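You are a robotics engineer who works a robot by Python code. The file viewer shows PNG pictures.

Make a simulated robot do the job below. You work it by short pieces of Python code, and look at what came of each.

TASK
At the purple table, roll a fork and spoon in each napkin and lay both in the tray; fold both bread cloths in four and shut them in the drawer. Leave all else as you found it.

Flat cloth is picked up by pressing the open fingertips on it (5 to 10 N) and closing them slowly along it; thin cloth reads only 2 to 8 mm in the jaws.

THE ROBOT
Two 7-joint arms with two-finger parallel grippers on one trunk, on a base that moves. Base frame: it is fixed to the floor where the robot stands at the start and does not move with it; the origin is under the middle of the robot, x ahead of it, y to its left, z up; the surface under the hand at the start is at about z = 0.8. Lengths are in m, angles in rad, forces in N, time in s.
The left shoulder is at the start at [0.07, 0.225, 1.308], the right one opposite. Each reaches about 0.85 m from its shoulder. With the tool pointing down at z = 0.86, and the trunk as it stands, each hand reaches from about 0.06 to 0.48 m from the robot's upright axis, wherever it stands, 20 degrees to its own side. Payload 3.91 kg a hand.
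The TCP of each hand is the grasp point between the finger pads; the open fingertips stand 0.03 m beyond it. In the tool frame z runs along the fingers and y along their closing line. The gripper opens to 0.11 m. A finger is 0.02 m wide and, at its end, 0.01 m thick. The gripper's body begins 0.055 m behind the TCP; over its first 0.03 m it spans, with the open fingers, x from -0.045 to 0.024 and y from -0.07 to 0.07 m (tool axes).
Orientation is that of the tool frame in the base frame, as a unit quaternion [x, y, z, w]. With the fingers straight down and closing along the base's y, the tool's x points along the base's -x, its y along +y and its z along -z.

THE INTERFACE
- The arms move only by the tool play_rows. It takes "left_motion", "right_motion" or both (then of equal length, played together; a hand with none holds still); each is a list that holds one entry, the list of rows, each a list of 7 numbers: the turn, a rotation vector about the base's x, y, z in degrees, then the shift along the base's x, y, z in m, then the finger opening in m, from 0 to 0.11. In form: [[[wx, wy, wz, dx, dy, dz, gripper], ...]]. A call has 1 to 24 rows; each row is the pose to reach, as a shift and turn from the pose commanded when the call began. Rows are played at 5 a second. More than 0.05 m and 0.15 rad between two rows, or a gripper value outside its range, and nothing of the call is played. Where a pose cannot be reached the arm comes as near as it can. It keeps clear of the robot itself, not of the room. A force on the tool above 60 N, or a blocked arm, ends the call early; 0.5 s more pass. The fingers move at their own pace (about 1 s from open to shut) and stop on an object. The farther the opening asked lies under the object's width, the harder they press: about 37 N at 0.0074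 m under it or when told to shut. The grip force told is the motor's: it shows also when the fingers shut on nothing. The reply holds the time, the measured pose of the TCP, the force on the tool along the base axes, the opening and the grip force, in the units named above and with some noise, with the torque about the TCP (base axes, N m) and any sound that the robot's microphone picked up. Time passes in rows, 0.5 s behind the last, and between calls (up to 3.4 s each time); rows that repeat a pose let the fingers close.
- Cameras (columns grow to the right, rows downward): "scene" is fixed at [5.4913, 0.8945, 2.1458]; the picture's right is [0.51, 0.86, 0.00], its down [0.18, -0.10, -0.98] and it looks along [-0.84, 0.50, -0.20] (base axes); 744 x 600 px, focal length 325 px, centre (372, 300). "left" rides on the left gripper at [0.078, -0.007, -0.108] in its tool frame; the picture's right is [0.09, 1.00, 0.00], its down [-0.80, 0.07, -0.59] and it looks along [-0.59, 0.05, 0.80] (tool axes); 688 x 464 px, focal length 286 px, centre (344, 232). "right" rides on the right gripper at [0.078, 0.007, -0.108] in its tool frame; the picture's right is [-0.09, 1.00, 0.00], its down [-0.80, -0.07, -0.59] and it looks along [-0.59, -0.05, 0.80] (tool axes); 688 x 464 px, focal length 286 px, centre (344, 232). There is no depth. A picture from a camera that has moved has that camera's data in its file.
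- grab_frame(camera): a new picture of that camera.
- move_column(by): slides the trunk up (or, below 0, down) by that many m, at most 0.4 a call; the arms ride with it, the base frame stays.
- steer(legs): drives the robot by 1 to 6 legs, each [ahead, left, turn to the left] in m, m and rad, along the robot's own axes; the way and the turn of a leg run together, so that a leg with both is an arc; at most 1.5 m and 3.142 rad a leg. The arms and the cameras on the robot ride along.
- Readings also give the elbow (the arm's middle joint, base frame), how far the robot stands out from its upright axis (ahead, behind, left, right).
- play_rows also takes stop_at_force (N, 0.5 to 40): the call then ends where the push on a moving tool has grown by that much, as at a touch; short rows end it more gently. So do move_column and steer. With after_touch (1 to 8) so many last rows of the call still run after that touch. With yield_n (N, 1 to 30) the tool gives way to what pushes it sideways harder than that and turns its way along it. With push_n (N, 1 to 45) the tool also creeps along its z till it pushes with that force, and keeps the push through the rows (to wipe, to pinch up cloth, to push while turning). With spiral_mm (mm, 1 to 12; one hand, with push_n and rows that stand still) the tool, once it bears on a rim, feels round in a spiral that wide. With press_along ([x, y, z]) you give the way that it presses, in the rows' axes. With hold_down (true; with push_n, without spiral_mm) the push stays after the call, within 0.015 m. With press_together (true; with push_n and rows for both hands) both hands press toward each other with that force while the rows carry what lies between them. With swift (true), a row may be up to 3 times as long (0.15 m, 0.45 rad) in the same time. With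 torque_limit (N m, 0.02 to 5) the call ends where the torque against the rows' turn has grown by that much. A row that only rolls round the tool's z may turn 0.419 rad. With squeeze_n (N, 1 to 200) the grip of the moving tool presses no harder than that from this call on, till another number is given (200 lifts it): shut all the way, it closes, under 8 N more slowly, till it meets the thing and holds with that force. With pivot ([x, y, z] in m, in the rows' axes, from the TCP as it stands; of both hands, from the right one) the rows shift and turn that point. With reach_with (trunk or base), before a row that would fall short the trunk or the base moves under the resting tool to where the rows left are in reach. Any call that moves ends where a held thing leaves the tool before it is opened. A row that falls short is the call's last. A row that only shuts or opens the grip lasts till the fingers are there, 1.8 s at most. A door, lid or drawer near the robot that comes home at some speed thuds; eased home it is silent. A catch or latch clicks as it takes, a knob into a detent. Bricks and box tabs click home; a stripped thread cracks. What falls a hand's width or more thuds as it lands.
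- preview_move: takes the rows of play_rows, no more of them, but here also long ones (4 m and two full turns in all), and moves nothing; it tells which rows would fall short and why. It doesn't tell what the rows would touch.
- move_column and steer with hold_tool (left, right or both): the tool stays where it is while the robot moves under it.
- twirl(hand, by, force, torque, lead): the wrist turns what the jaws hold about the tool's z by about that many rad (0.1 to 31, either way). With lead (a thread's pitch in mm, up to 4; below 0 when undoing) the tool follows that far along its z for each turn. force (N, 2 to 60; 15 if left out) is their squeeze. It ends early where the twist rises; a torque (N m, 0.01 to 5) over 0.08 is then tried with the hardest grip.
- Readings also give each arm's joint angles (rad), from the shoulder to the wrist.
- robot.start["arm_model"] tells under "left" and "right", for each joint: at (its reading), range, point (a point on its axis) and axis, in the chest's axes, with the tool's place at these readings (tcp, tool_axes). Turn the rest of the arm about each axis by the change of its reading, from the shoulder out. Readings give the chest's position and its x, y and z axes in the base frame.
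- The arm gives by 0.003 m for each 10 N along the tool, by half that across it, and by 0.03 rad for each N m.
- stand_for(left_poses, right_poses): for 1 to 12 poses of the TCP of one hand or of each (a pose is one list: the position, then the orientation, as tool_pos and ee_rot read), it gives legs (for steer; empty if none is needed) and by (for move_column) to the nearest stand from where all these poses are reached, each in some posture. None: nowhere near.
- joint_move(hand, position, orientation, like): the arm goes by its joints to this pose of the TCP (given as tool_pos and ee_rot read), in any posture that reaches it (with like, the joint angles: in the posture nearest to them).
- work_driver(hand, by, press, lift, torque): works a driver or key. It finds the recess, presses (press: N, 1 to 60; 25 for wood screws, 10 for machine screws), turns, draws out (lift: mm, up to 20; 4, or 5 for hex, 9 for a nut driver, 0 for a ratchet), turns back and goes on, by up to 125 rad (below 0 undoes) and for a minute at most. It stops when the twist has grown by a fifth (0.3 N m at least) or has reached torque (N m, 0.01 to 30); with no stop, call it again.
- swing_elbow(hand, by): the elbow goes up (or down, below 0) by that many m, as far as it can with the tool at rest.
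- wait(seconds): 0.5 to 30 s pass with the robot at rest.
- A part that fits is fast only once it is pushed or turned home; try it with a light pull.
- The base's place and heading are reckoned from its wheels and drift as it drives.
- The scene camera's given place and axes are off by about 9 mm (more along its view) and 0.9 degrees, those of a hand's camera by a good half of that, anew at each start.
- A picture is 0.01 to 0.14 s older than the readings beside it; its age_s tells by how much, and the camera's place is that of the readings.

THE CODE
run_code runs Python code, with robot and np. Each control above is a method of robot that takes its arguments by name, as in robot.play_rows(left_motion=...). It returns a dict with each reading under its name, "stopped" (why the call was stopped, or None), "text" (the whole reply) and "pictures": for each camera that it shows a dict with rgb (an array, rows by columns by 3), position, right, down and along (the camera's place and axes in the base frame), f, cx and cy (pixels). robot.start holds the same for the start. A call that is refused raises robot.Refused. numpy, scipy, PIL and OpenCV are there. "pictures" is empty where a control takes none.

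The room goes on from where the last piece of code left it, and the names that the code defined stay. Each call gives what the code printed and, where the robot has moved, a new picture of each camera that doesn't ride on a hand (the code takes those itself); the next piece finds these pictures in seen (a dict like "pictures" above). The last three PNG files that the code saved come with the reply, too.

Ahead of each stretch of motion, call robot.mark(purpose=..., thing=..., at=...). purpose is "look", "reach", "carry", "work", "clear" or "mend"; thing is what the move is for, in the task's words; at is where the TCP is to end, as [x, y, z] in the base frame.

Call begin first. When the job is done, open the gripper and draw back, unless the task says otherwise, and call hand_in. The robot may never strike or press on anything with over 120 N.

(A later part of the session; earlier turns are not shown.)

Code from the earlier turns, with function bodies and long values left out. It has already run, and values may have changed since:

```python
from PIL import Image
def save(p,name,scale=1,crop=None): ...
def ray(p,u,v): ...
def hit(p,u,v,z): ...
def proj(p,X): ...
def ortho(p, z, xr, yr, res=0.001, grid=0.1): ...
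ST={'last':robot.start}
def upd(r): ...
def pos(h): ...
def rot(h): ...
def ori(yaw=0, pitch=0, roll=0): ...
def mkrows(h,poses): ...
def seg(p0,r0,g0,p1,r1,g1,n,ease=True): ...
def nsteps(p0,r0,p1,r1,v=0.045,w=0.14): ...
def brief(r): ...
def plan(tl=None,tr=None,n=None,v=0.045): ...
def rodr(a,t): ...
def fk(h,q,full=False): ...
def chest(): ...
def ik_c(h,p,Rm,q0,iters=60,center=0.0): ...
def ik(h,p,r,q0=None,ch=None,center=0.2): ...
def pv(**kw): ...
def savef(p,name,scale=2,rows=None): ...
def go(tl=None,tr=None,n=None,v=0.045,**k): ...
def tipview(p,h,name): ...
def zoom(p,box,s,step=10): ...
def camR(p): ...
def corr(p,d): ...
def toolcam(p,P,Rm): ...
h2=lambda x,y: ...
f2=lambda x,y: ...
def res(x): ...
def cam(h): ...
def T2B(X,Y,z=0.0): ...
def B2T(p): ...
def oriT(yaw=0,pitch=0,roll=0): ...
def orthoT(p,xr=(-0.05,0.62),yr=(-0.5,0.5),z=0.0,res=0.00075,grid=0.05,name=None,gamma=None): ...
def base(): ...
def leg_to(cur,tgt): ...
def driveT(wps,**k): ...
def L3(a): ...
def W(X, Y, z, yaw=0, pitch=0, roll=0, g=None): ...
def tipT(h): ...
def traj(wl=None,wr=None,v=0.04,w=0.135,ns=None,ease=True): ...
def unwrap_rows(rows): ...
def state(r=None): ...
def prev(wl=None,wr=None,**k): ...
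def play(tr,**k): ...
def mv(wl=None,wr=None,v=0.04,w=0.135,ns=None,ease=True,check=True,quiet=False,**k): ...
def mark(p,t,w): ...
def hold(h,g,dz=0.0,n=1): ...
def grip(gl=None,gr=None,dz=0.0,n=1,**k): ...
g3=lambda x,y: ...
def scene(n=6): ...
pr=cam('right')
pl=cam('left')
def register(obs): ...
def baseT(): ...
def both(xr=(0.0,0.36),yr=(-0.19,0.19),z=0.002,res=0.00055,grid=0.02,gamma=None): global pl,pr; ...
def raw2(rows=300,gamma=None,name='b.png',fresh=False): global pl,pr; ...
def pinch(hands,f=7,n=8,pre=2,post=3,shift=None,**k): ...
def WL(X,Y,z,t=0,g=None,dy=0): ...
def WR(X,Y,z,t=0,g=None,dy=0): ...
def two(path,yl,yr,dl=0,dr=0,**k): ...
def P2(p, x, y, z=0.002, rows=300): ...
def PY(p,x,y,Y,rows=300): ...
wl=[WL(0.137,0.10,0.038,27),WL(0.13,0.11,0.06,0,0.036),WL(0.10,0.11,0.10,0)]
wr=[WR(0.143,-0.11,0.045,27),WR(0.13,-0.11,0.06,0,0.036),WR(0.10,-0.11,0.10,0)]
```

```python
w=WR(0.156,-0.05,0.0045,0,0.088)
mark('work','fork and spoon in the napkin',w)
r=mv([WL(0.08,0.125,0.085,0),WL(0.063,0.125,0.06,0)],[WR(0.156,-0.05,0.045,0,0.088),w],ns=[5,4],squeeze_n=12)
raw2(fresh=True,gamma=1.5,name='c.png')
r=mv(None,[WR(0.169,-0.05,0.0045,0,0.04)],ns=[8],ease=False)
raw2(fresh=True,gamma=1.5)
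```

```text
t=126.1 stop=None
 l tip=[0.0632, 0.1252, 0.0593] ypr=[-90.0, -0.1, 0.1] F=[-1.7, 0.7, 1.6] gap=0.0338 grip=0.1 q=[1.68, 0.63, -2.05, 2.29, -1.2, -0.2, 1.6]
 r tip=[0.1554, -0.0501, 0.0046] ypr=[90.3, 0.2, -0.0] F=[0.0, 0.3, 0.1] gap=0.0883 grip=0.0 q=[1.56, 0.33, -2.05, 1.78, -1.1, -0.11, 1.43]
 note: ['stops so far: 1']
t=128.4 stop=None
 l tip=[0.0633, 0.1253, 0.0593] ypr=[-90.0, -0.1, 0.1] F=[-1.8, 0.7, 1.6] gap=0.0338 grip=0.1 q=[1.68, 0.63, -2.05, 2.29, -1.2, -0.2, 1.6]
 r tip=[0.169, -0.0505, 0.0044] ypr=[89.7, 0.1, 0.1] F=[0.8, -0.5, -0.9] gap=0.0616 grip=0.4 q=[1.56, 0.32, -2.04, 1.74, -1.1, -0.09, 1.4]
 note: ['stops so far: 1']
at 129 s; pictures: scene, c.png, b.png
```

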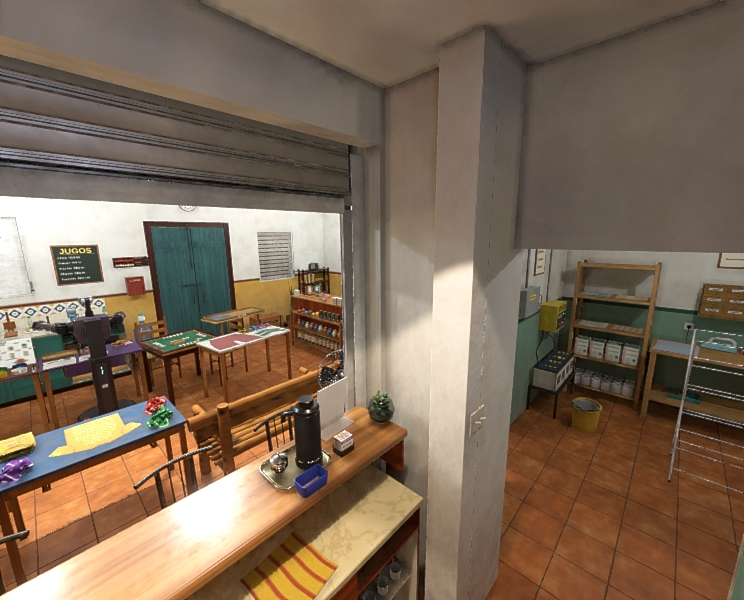

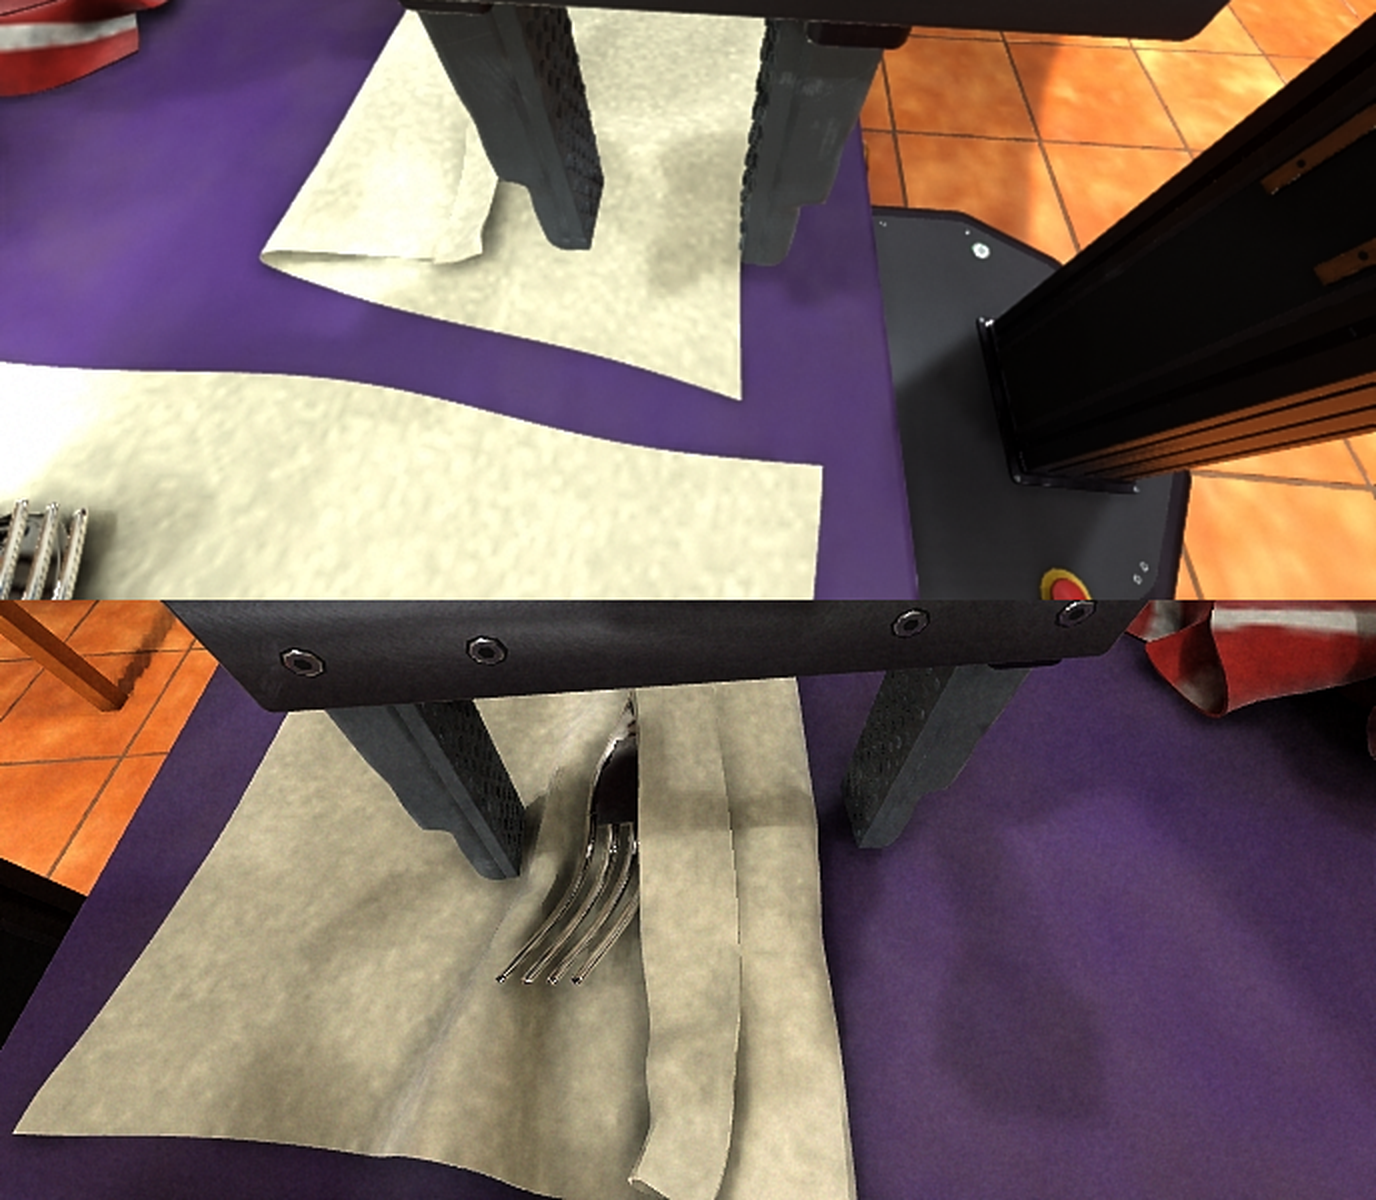

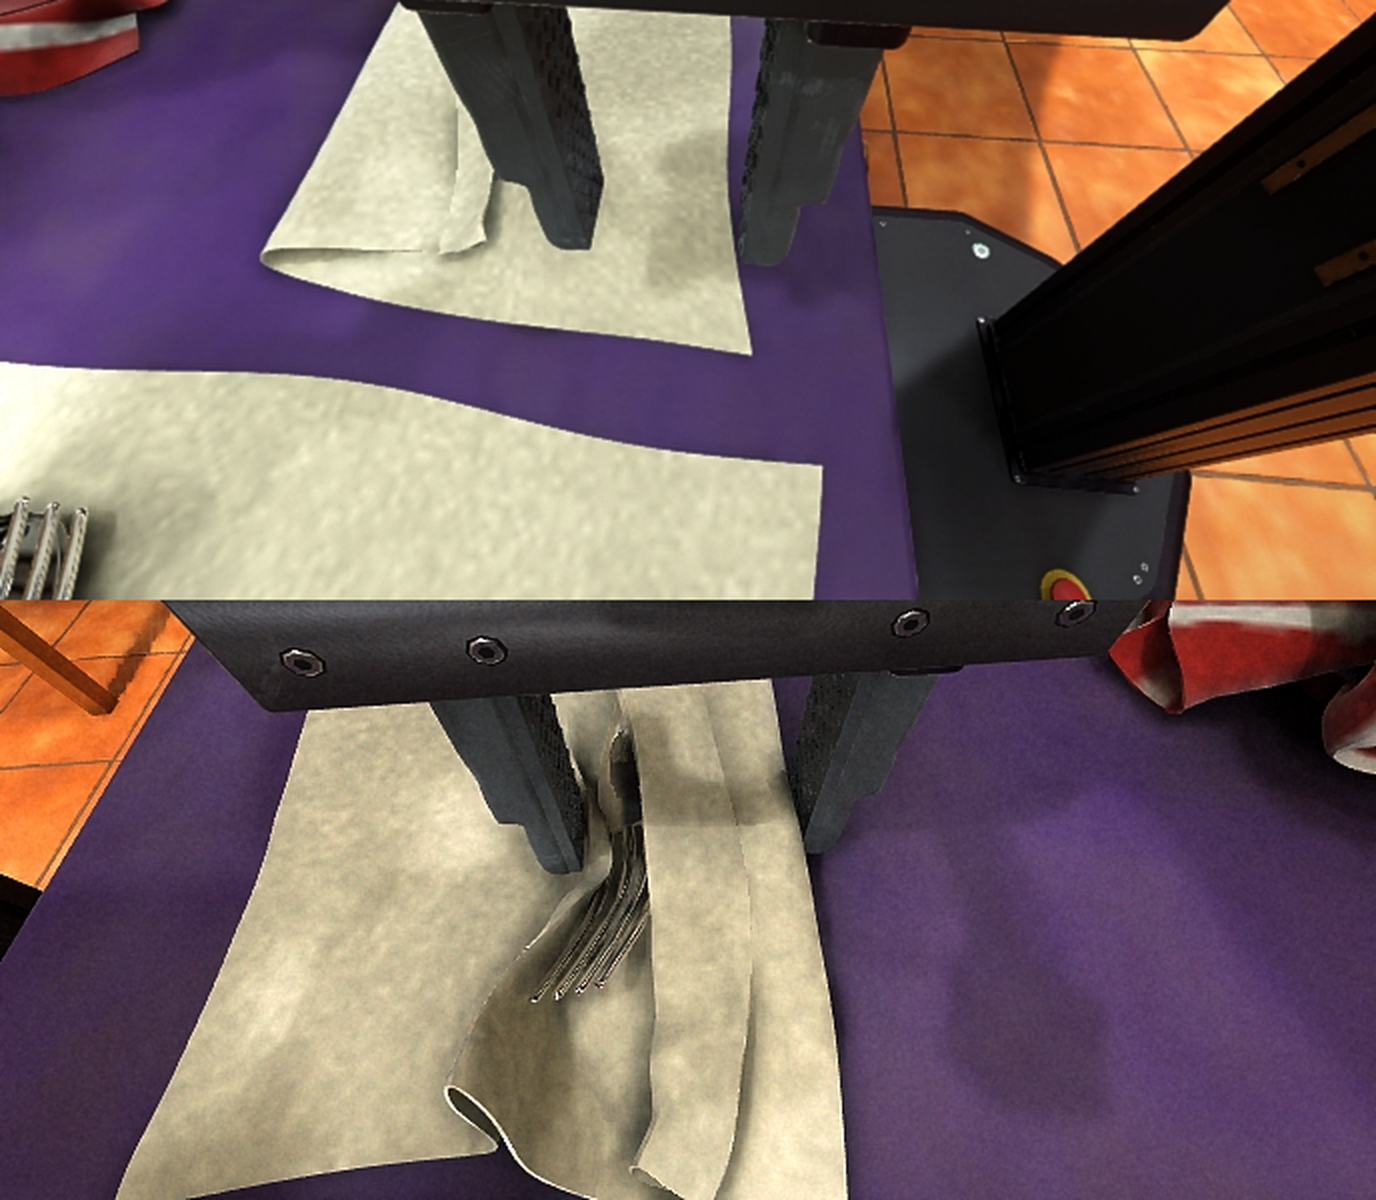

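```python
r=upd(robot.wait(seconds=0.8)); state(r)
raw2(fresh=True,gamma=1.5)
```

```text
t=129.6 stop=None
 l tip=[0.0633, 0.1251, 0.0593] ypr=[-90.0, -0.1, 0.1] F=[-1.8, 0.7, 1.6] gap=0.0338 grip=0.1 q=[1.68, 0.63, -2.05, 2.29, -1.2, -0.2, 1.6]
 r tip=[0.1688, -0.0504, 0.004] ypr=[89.7, -0.4, 0.3] F=[-0.5, 0.0, -1.3] gap=0.0441 grip=0.3 q=[1.56, 0.31, -2.04, 1.73, -1.11, -0.08, 1.41]
 note: ['stops so far: 1']
at 130 s; pictures: scene, b.png
```

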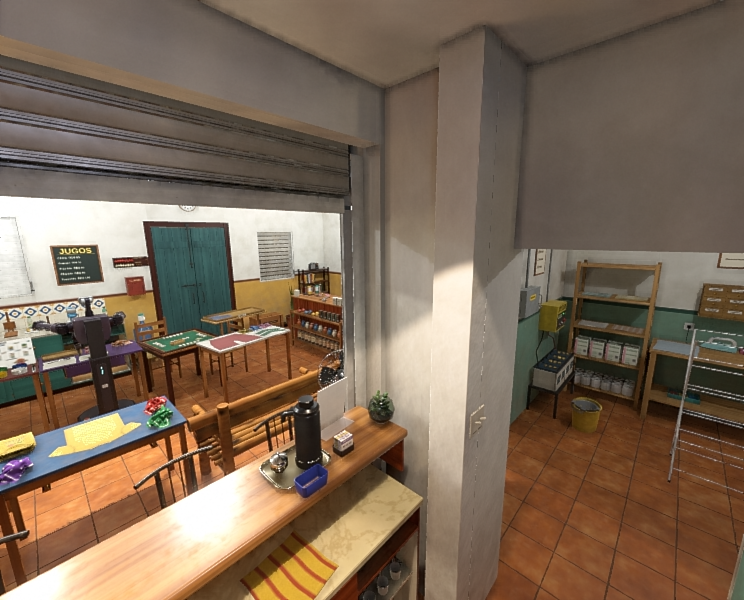

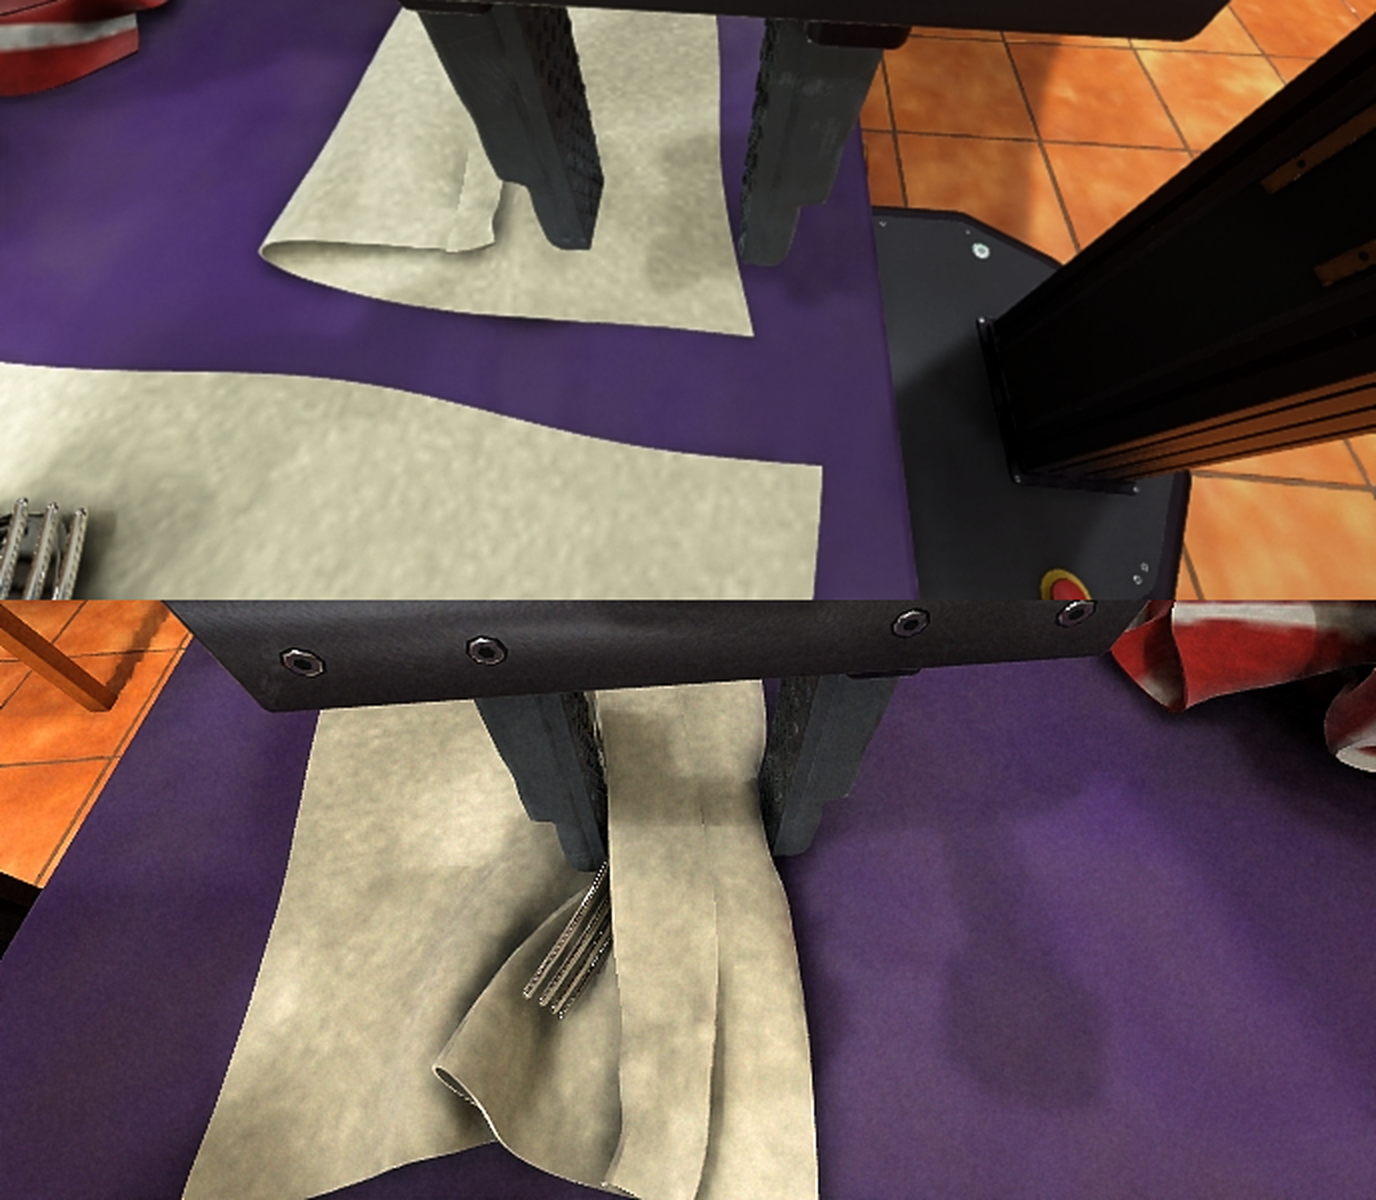

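```python
mark('reach','napkin',WR(0.06,-0.10,0.003))
r=mv(None,[WR(0.166,-0.05,0.008,0,0.058),WR(0.166,-0.055,0.05,0,0.058),WR(0.07,-0.11,0.075,0,0.036)],ns=[2,None,None],squeeze_n=25)
both((-0.02,0.32),(-0.18,0.14),res=0.00047,gamma=1.5); raw2(gamma=1.5)
```

```text
t=132.6 stop=None
 l tip=[0.0635, 0.1249, 0.0593] ypr=[-90.0, -0.1, 0.1] F=[-1.1, 0.7, 0.5] gap=0.0338 grip=0.2 q=[1.68, 0.63, -2.06, 2.28, -1.19, -0.21, 1.59]
 r tip=[0.07, -0.1103, 0.0755] ypr=[89.7, 0.1, -0.2] F=[-1.7, -1.4, -1.0] gap=0.0355 grip=0.1 q=[1.69, 0.6, -2.0, 2.28, -1.23, -0.16, 1.63]
 note: ['stops so far: 1']
at 133 s; pictures: scene, a.png, b.png
```

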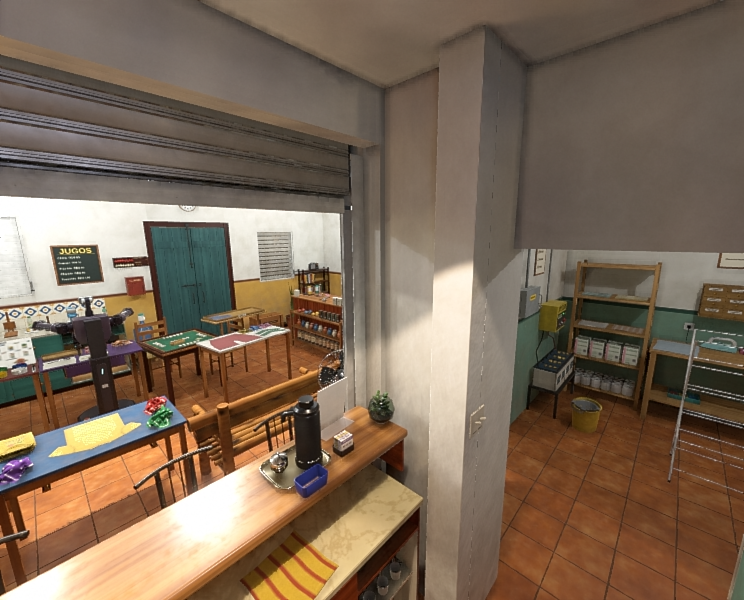

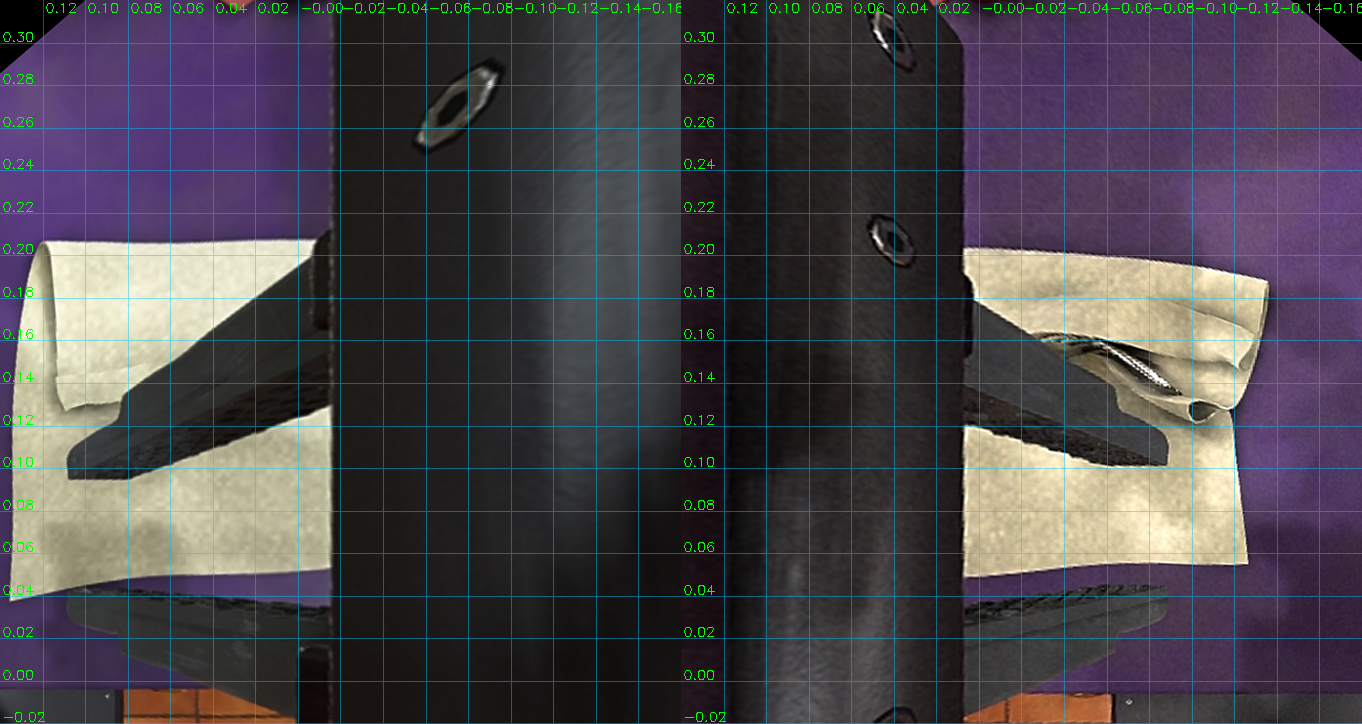

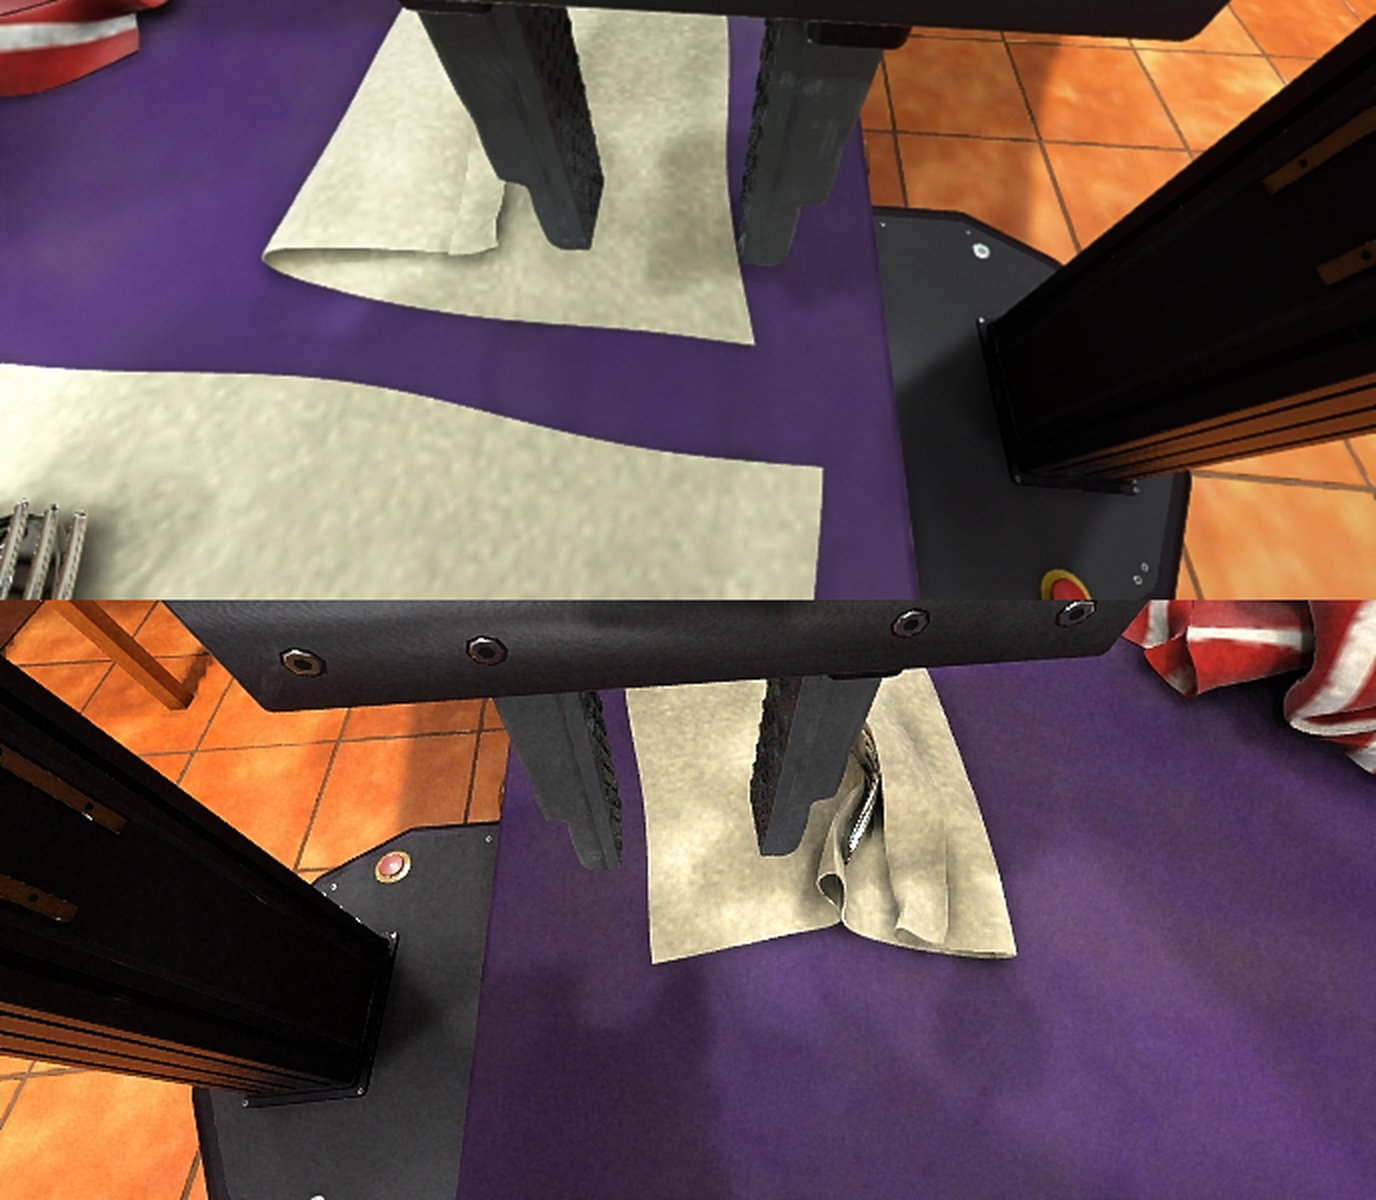

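```python
r=mv([WL(0.058,0.105,0.015,0,0.024),WL(0.058,0.105,0.003)],[WR(0.071,-0.098,0.015,0,0.024),WR(0.071,-0.098,0.003)],ns=[4,2],quiet=True)
r=pinch(['left','right'],n=6)
raw2(fresh=True,gamma=1.5,name='c.png')
if min(r['left_finger_gap'],r['right_finger_gap'])>0.0008:
    mark('work','napkin',WL(0.24,0.10,0.012))
    r=mv([WL(0.075,0.104,0.03,-5),WL(0.11,0.102,0.06,-15),WL(0.165,0.10,0.07,-25)],[WR(0.075,-0.099,0.035,-5),WR(0.105,-0.102,0.075,-15),WR(0.16,-0.105,0.088,-25)],v=0.02,w=0.08)
    raw2(fresh=True,gamma=1.5)
```

```text
t=137.6 stop=None
 l tip=[0.0581, 0.1045, 0.0015] ypr=[-90.0, 0.3, -0.0] F=[-2.1, 0.2, 6.8] gap=0.0019 grip=17.0 q=[1.55, 0.52, -2.12, 2.15, -1.09, -0.31, 1.56]
 r tip=[0.0713, -0.0975, 0.0015] ypr=[90.2, 0.2, -0.0] F=[-2.9, -0.5, 7.7] gap=0.0017 grip=21.9 q=[1.54, 0.5, -2.1, 2.11, -1.11, -0.29, 1.54]
 note: ['stops so far: 1']
t=140.8 stop=None
 l tip=[0.165, 0.1002, 0.0675] ypr=[-89.9, -0.2, -25.1] F=[-0.4, 3.1, -1.1] gap=0.0017 grip=17.4 q=[1.7, 0.32, -2.1, 1.51, -1.28, 0.55, 1.13]
 r tip=[0.1602, -0.1046, 0.0863] ypr=[89.9, -0.2, 25.1] F=[-0.6, -4.5, -1.3] gap=0.0017 grip=22.9 q=[1.78, 0.34, -2.13, 1.58, -1.25, 0.59, 1.17]
 note: ['stops so far: 1']
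at 141 s; pictures: scene, c.png, b.png
```

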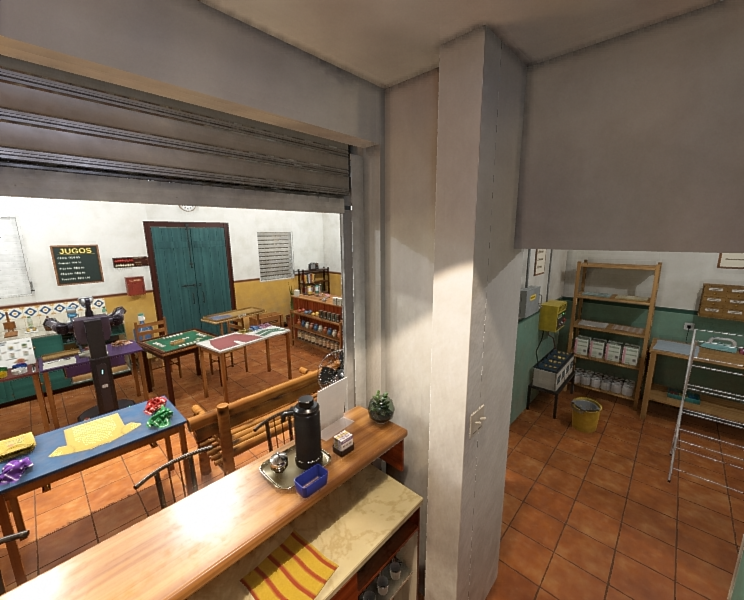

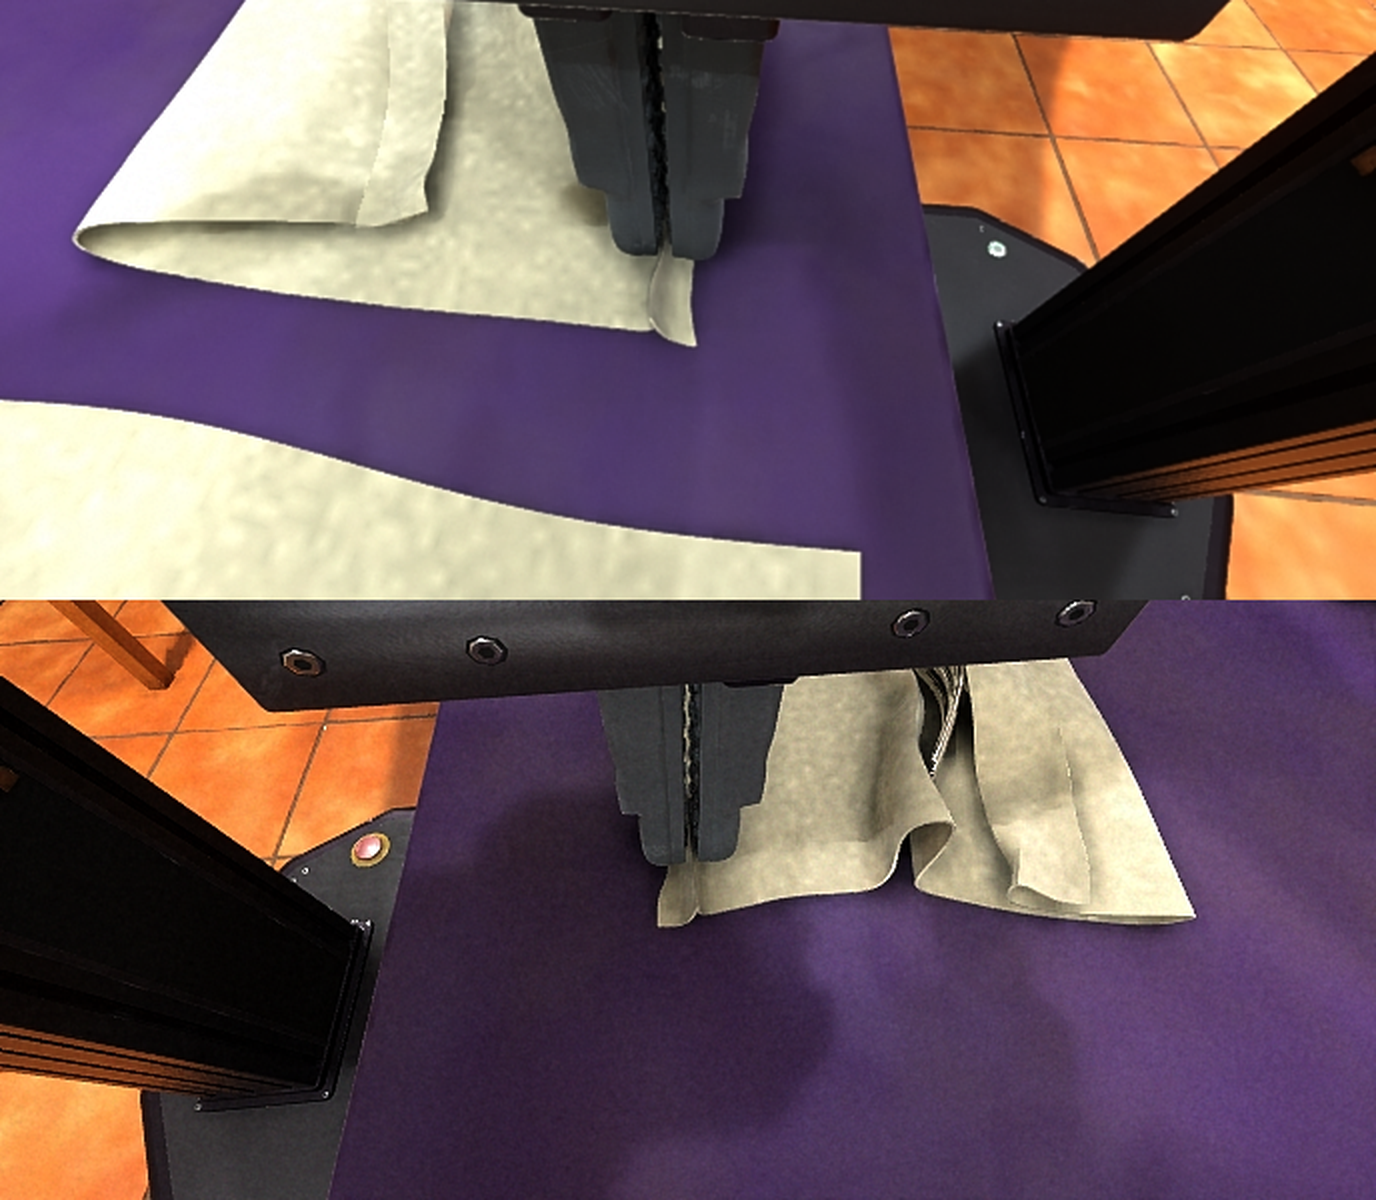

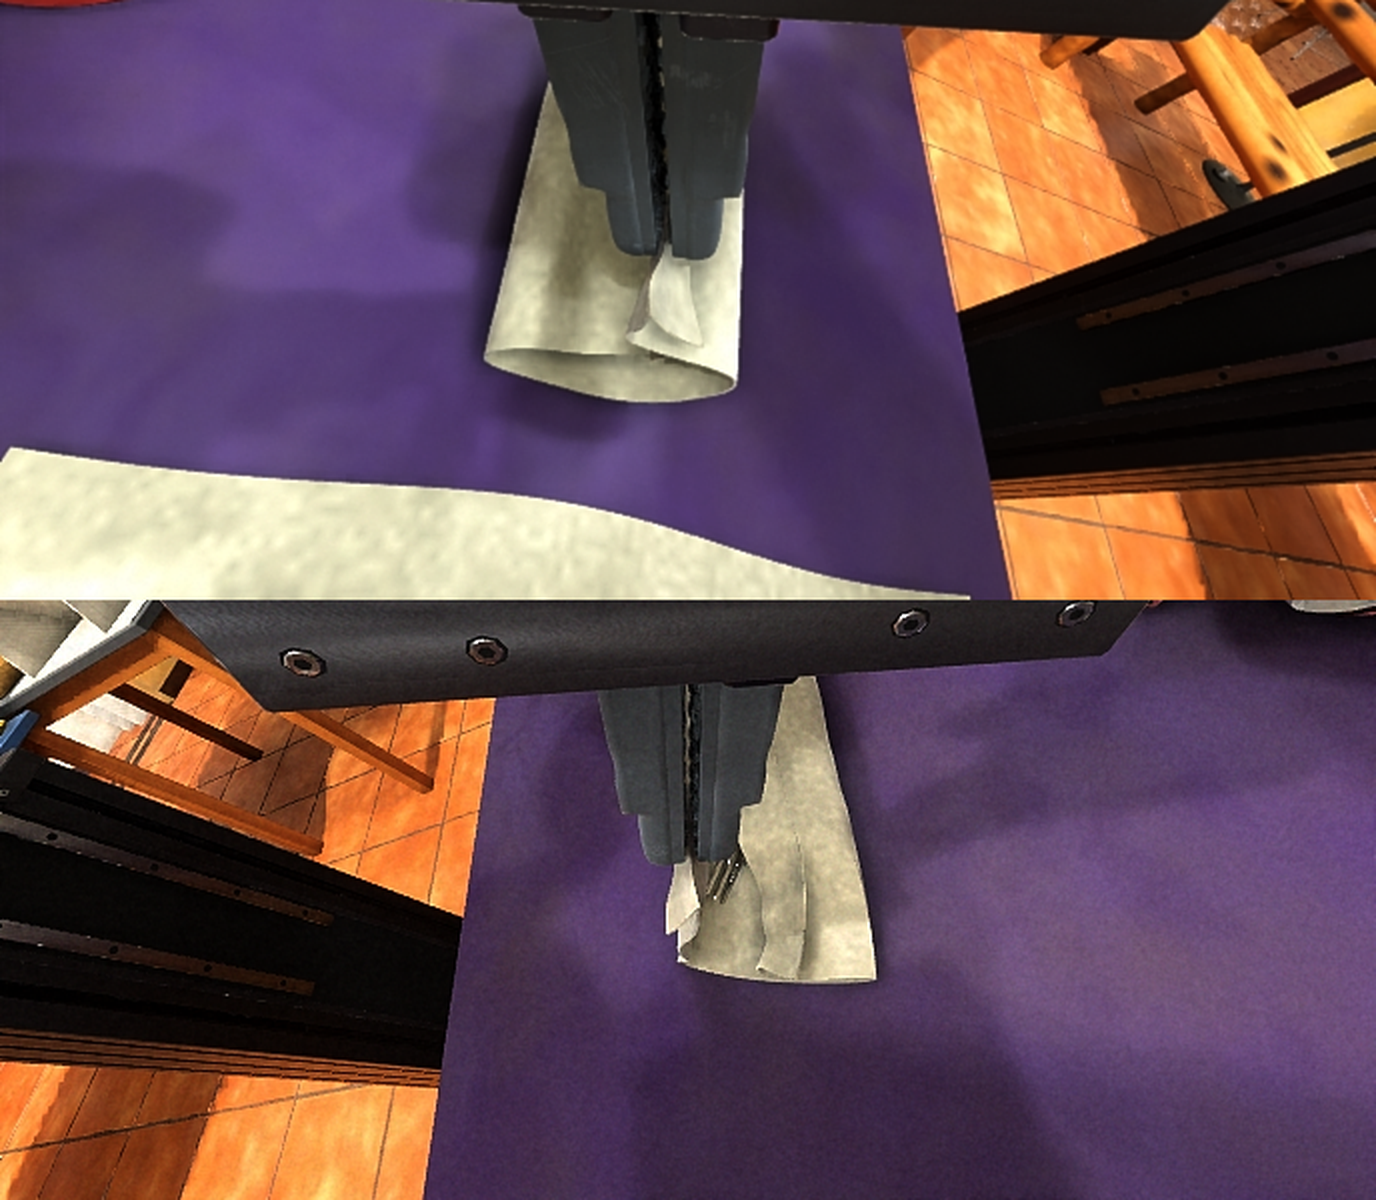

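```python
print('L far',PY(pl,486,357,0.122),'L near',PY(pl,735,385,0.13),'bottom',PY(pl,630,402,0.132), P2(pl,486,357),P2(pl,735,385))
print('R far',P2(pr,876,978),'R near',P2(pr,680,960))
r=mv([WL(0.2,0.10,0.055,-30),WL(0.225,0.10,0.036,-35)],[WR(0.195,-0.104,0.07,-30),WR(0.222,-0.103,0.045,-35)],v=0.015,w=0.08)
raw2(fresh=True,gamma=1.5)
```

```text
L far [ 0.1919  0.122  -0.0066] L near [0.1361 0.13   0.0499] bottom [0.1526 0.132  0.0188] [0.1927 0.124  0.002 ] [0.1103 0.1169 0.002 ]
R far [ 0.1881 -0.1351  0.002 ] R near [ 0.1153 -0.1148  0.002 ]
t=143.4 stop=None
 l tip=[0.2269, 0.0999, 0.0351] ypr=[-90.3, 0.1, -35.0] F=[-1.8, 0.9, 0.9] gap=0.0017 grip=17.5 q=[1.55, -0.13, -2.53, 0.73, -1.38, 1.13, 0.66]
 r tip=[0.2212, -0.1033, 0.0446] ypr=[90.3, 0.2, 34.6] F=[-0.9, -2.6, 0.0] gap=0.0017 grip=22.7 q=[1.63, -0.05, -2.49, 0.91, -1.27, 1.08, 0.8]
 note: ['stops so far: 1']
at 144 s; pictures: scene, b.png
```

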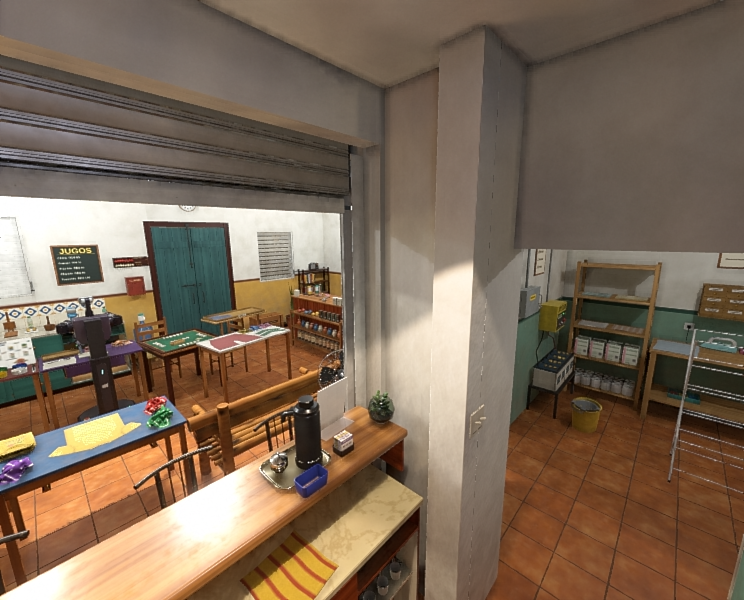

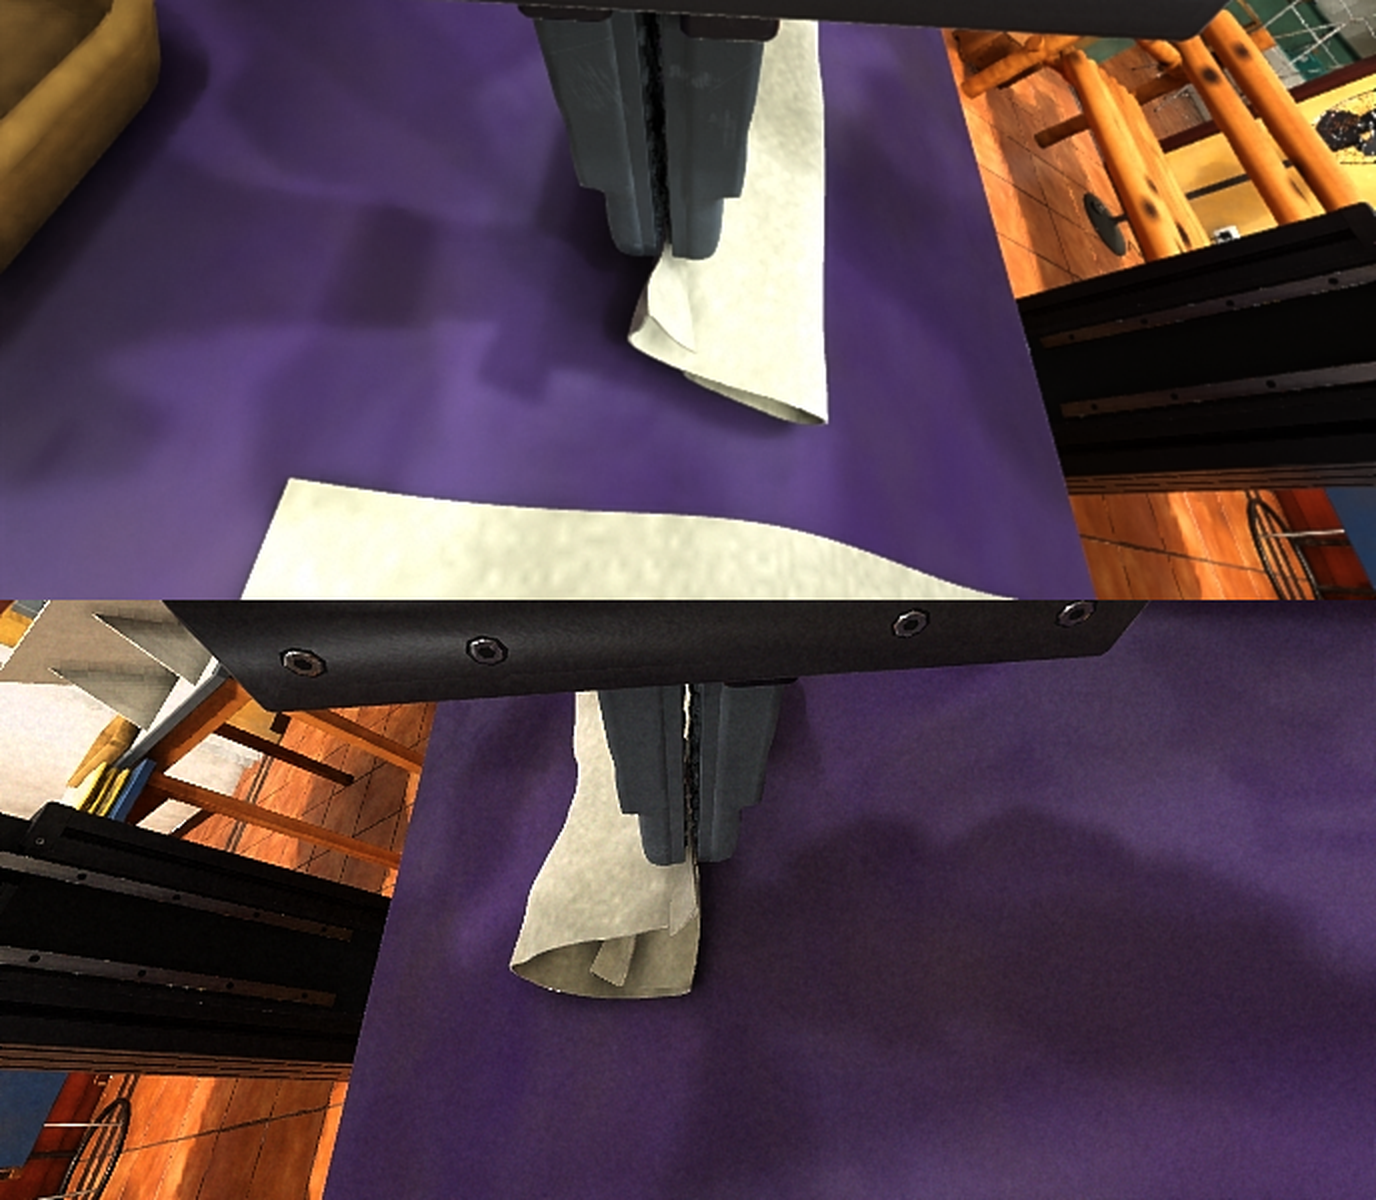

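```python
print('L near',P2(pl,827,422,0.005),P2(pl,824,250,0.008),P2(pl,822,100,0.008),'L far',P2(pl,688,377))
print('R near',P2(pr,512,968,0.005),P2(pr,535,885,0.008),P2(pr,578,780,0.008),P2(pr,577,695,0.008),'R far',P2(pr,690,992))
```

```text
L near [0.1448 0.1274 0.005 ] [0.1442 0.0698 0.008 ] [ 0.1388 -0.006   0.008 ] L far [0.196  0.1243 0.002 ]
R near [ 0.1066 -0.1108  0.005 ] [ 0.1196 -0.0808  0.008 ] [ 0.1421 -0.0385  0.008 ] [0.1392 0.013  0.008 ] R far [ 0.189  -0.1353  0.002 ]
at 144 s; pictures: none, as the robot has not moved
```

```python
r=mv([WL(0.232,0.10,0.028,-30),WL(0.235,0.10,0.016,-27)],[WR(0.24,-0.103,0.034,-28),WR(0.252,-0.103,0.018,-24)],v=0.01,w=0.08)
raw2(fresh=True,gamma=1.5)
```

```text
t=150.1 stop=None
 l tip=[0.2329, 0.101, 0.016] ypr=[-89.5, -0.2, -26.9] F=[-3.2, -0.3, 1.4] gap=0.0017 grip=17.3 q=[1.57, 0.05, -2.29, 0.97, -1.26, 0.77, 0.87]
 r tip=[0.2516, -0.1025, 0.0177] ypr=[90.0, -0.0, 24.3] F=[-0.7, -2.3, -0.7] gap=0.0017 grip=22.1 q=[1.61, 0.03, -2.36, 0.96, -1.18, 0.8, 0.91]
 note: ['stops so far: 1']
at 150 s; pictures: scene, b.png
```

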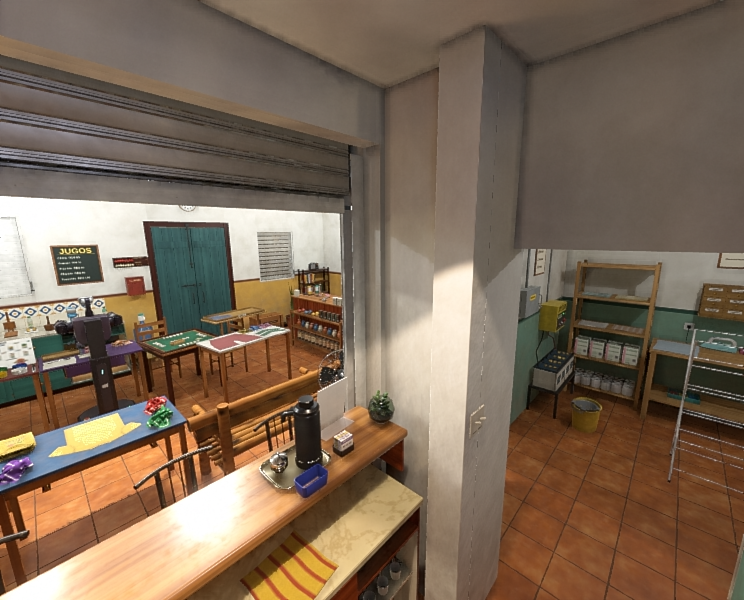

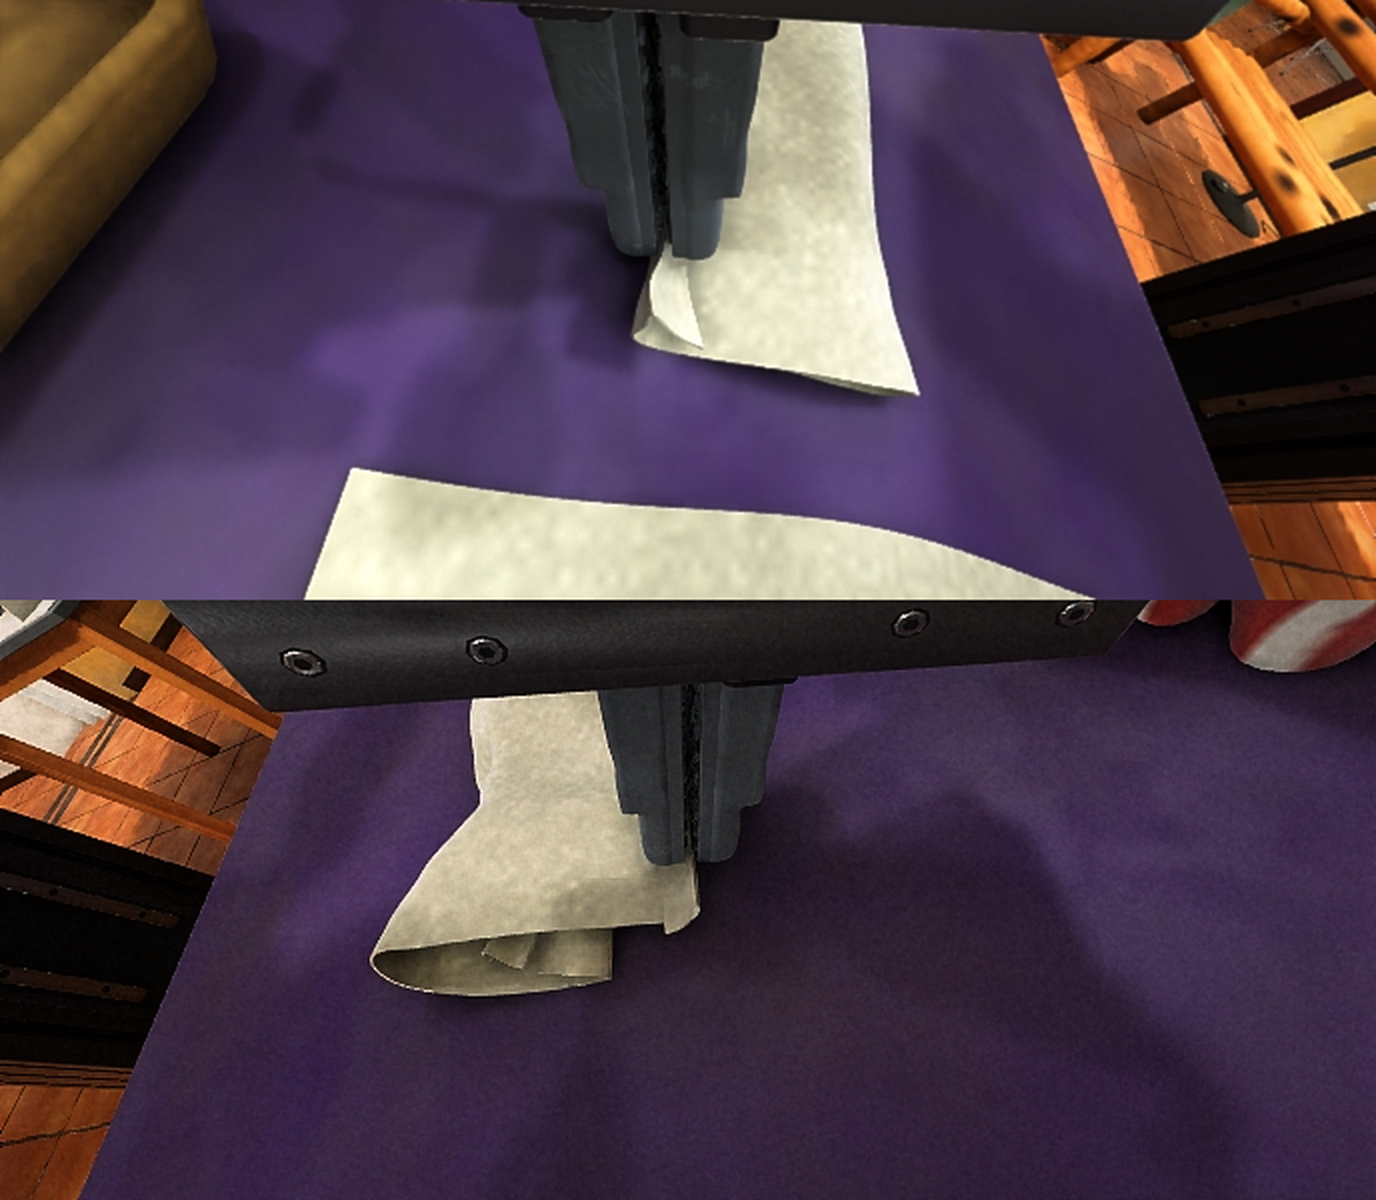

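```python
print('L near',P2(pl,918,393,0.005),P2(pl,880,250,0.008),P2(pl,866,50,0.008),'L far',P2(pl,800,375))
print('R near',P2(pr,372,960,0.012),P2(pr,420,880,0.012),P2(pr,480,803,0.01),P2(pr,472,700,0.008),'R far',P2(pr,612,976))
Image.fromarray(zoom(pr,(300,90,520,260),6)[::-1,::-1]).save('a.png')
```

```text
L near [0.1472 0.1229 0.005 ] [0.1581 0.0832 0.008 ] [ 0.153  -0.0087  0.008 ] L far [0.1854 0.1251 0.002 ]
R near [ 0.1319 -0.1147  0.012 ] [ 0.1465 -0.0905  0.012 ] [ 0.1669 -0.0651  0.01  ] [ 0.1516 -0.0074  0.008 ] R far [ 0.2174 -0.1334  0.002 ]
at 150 s; pictures: a.png
```

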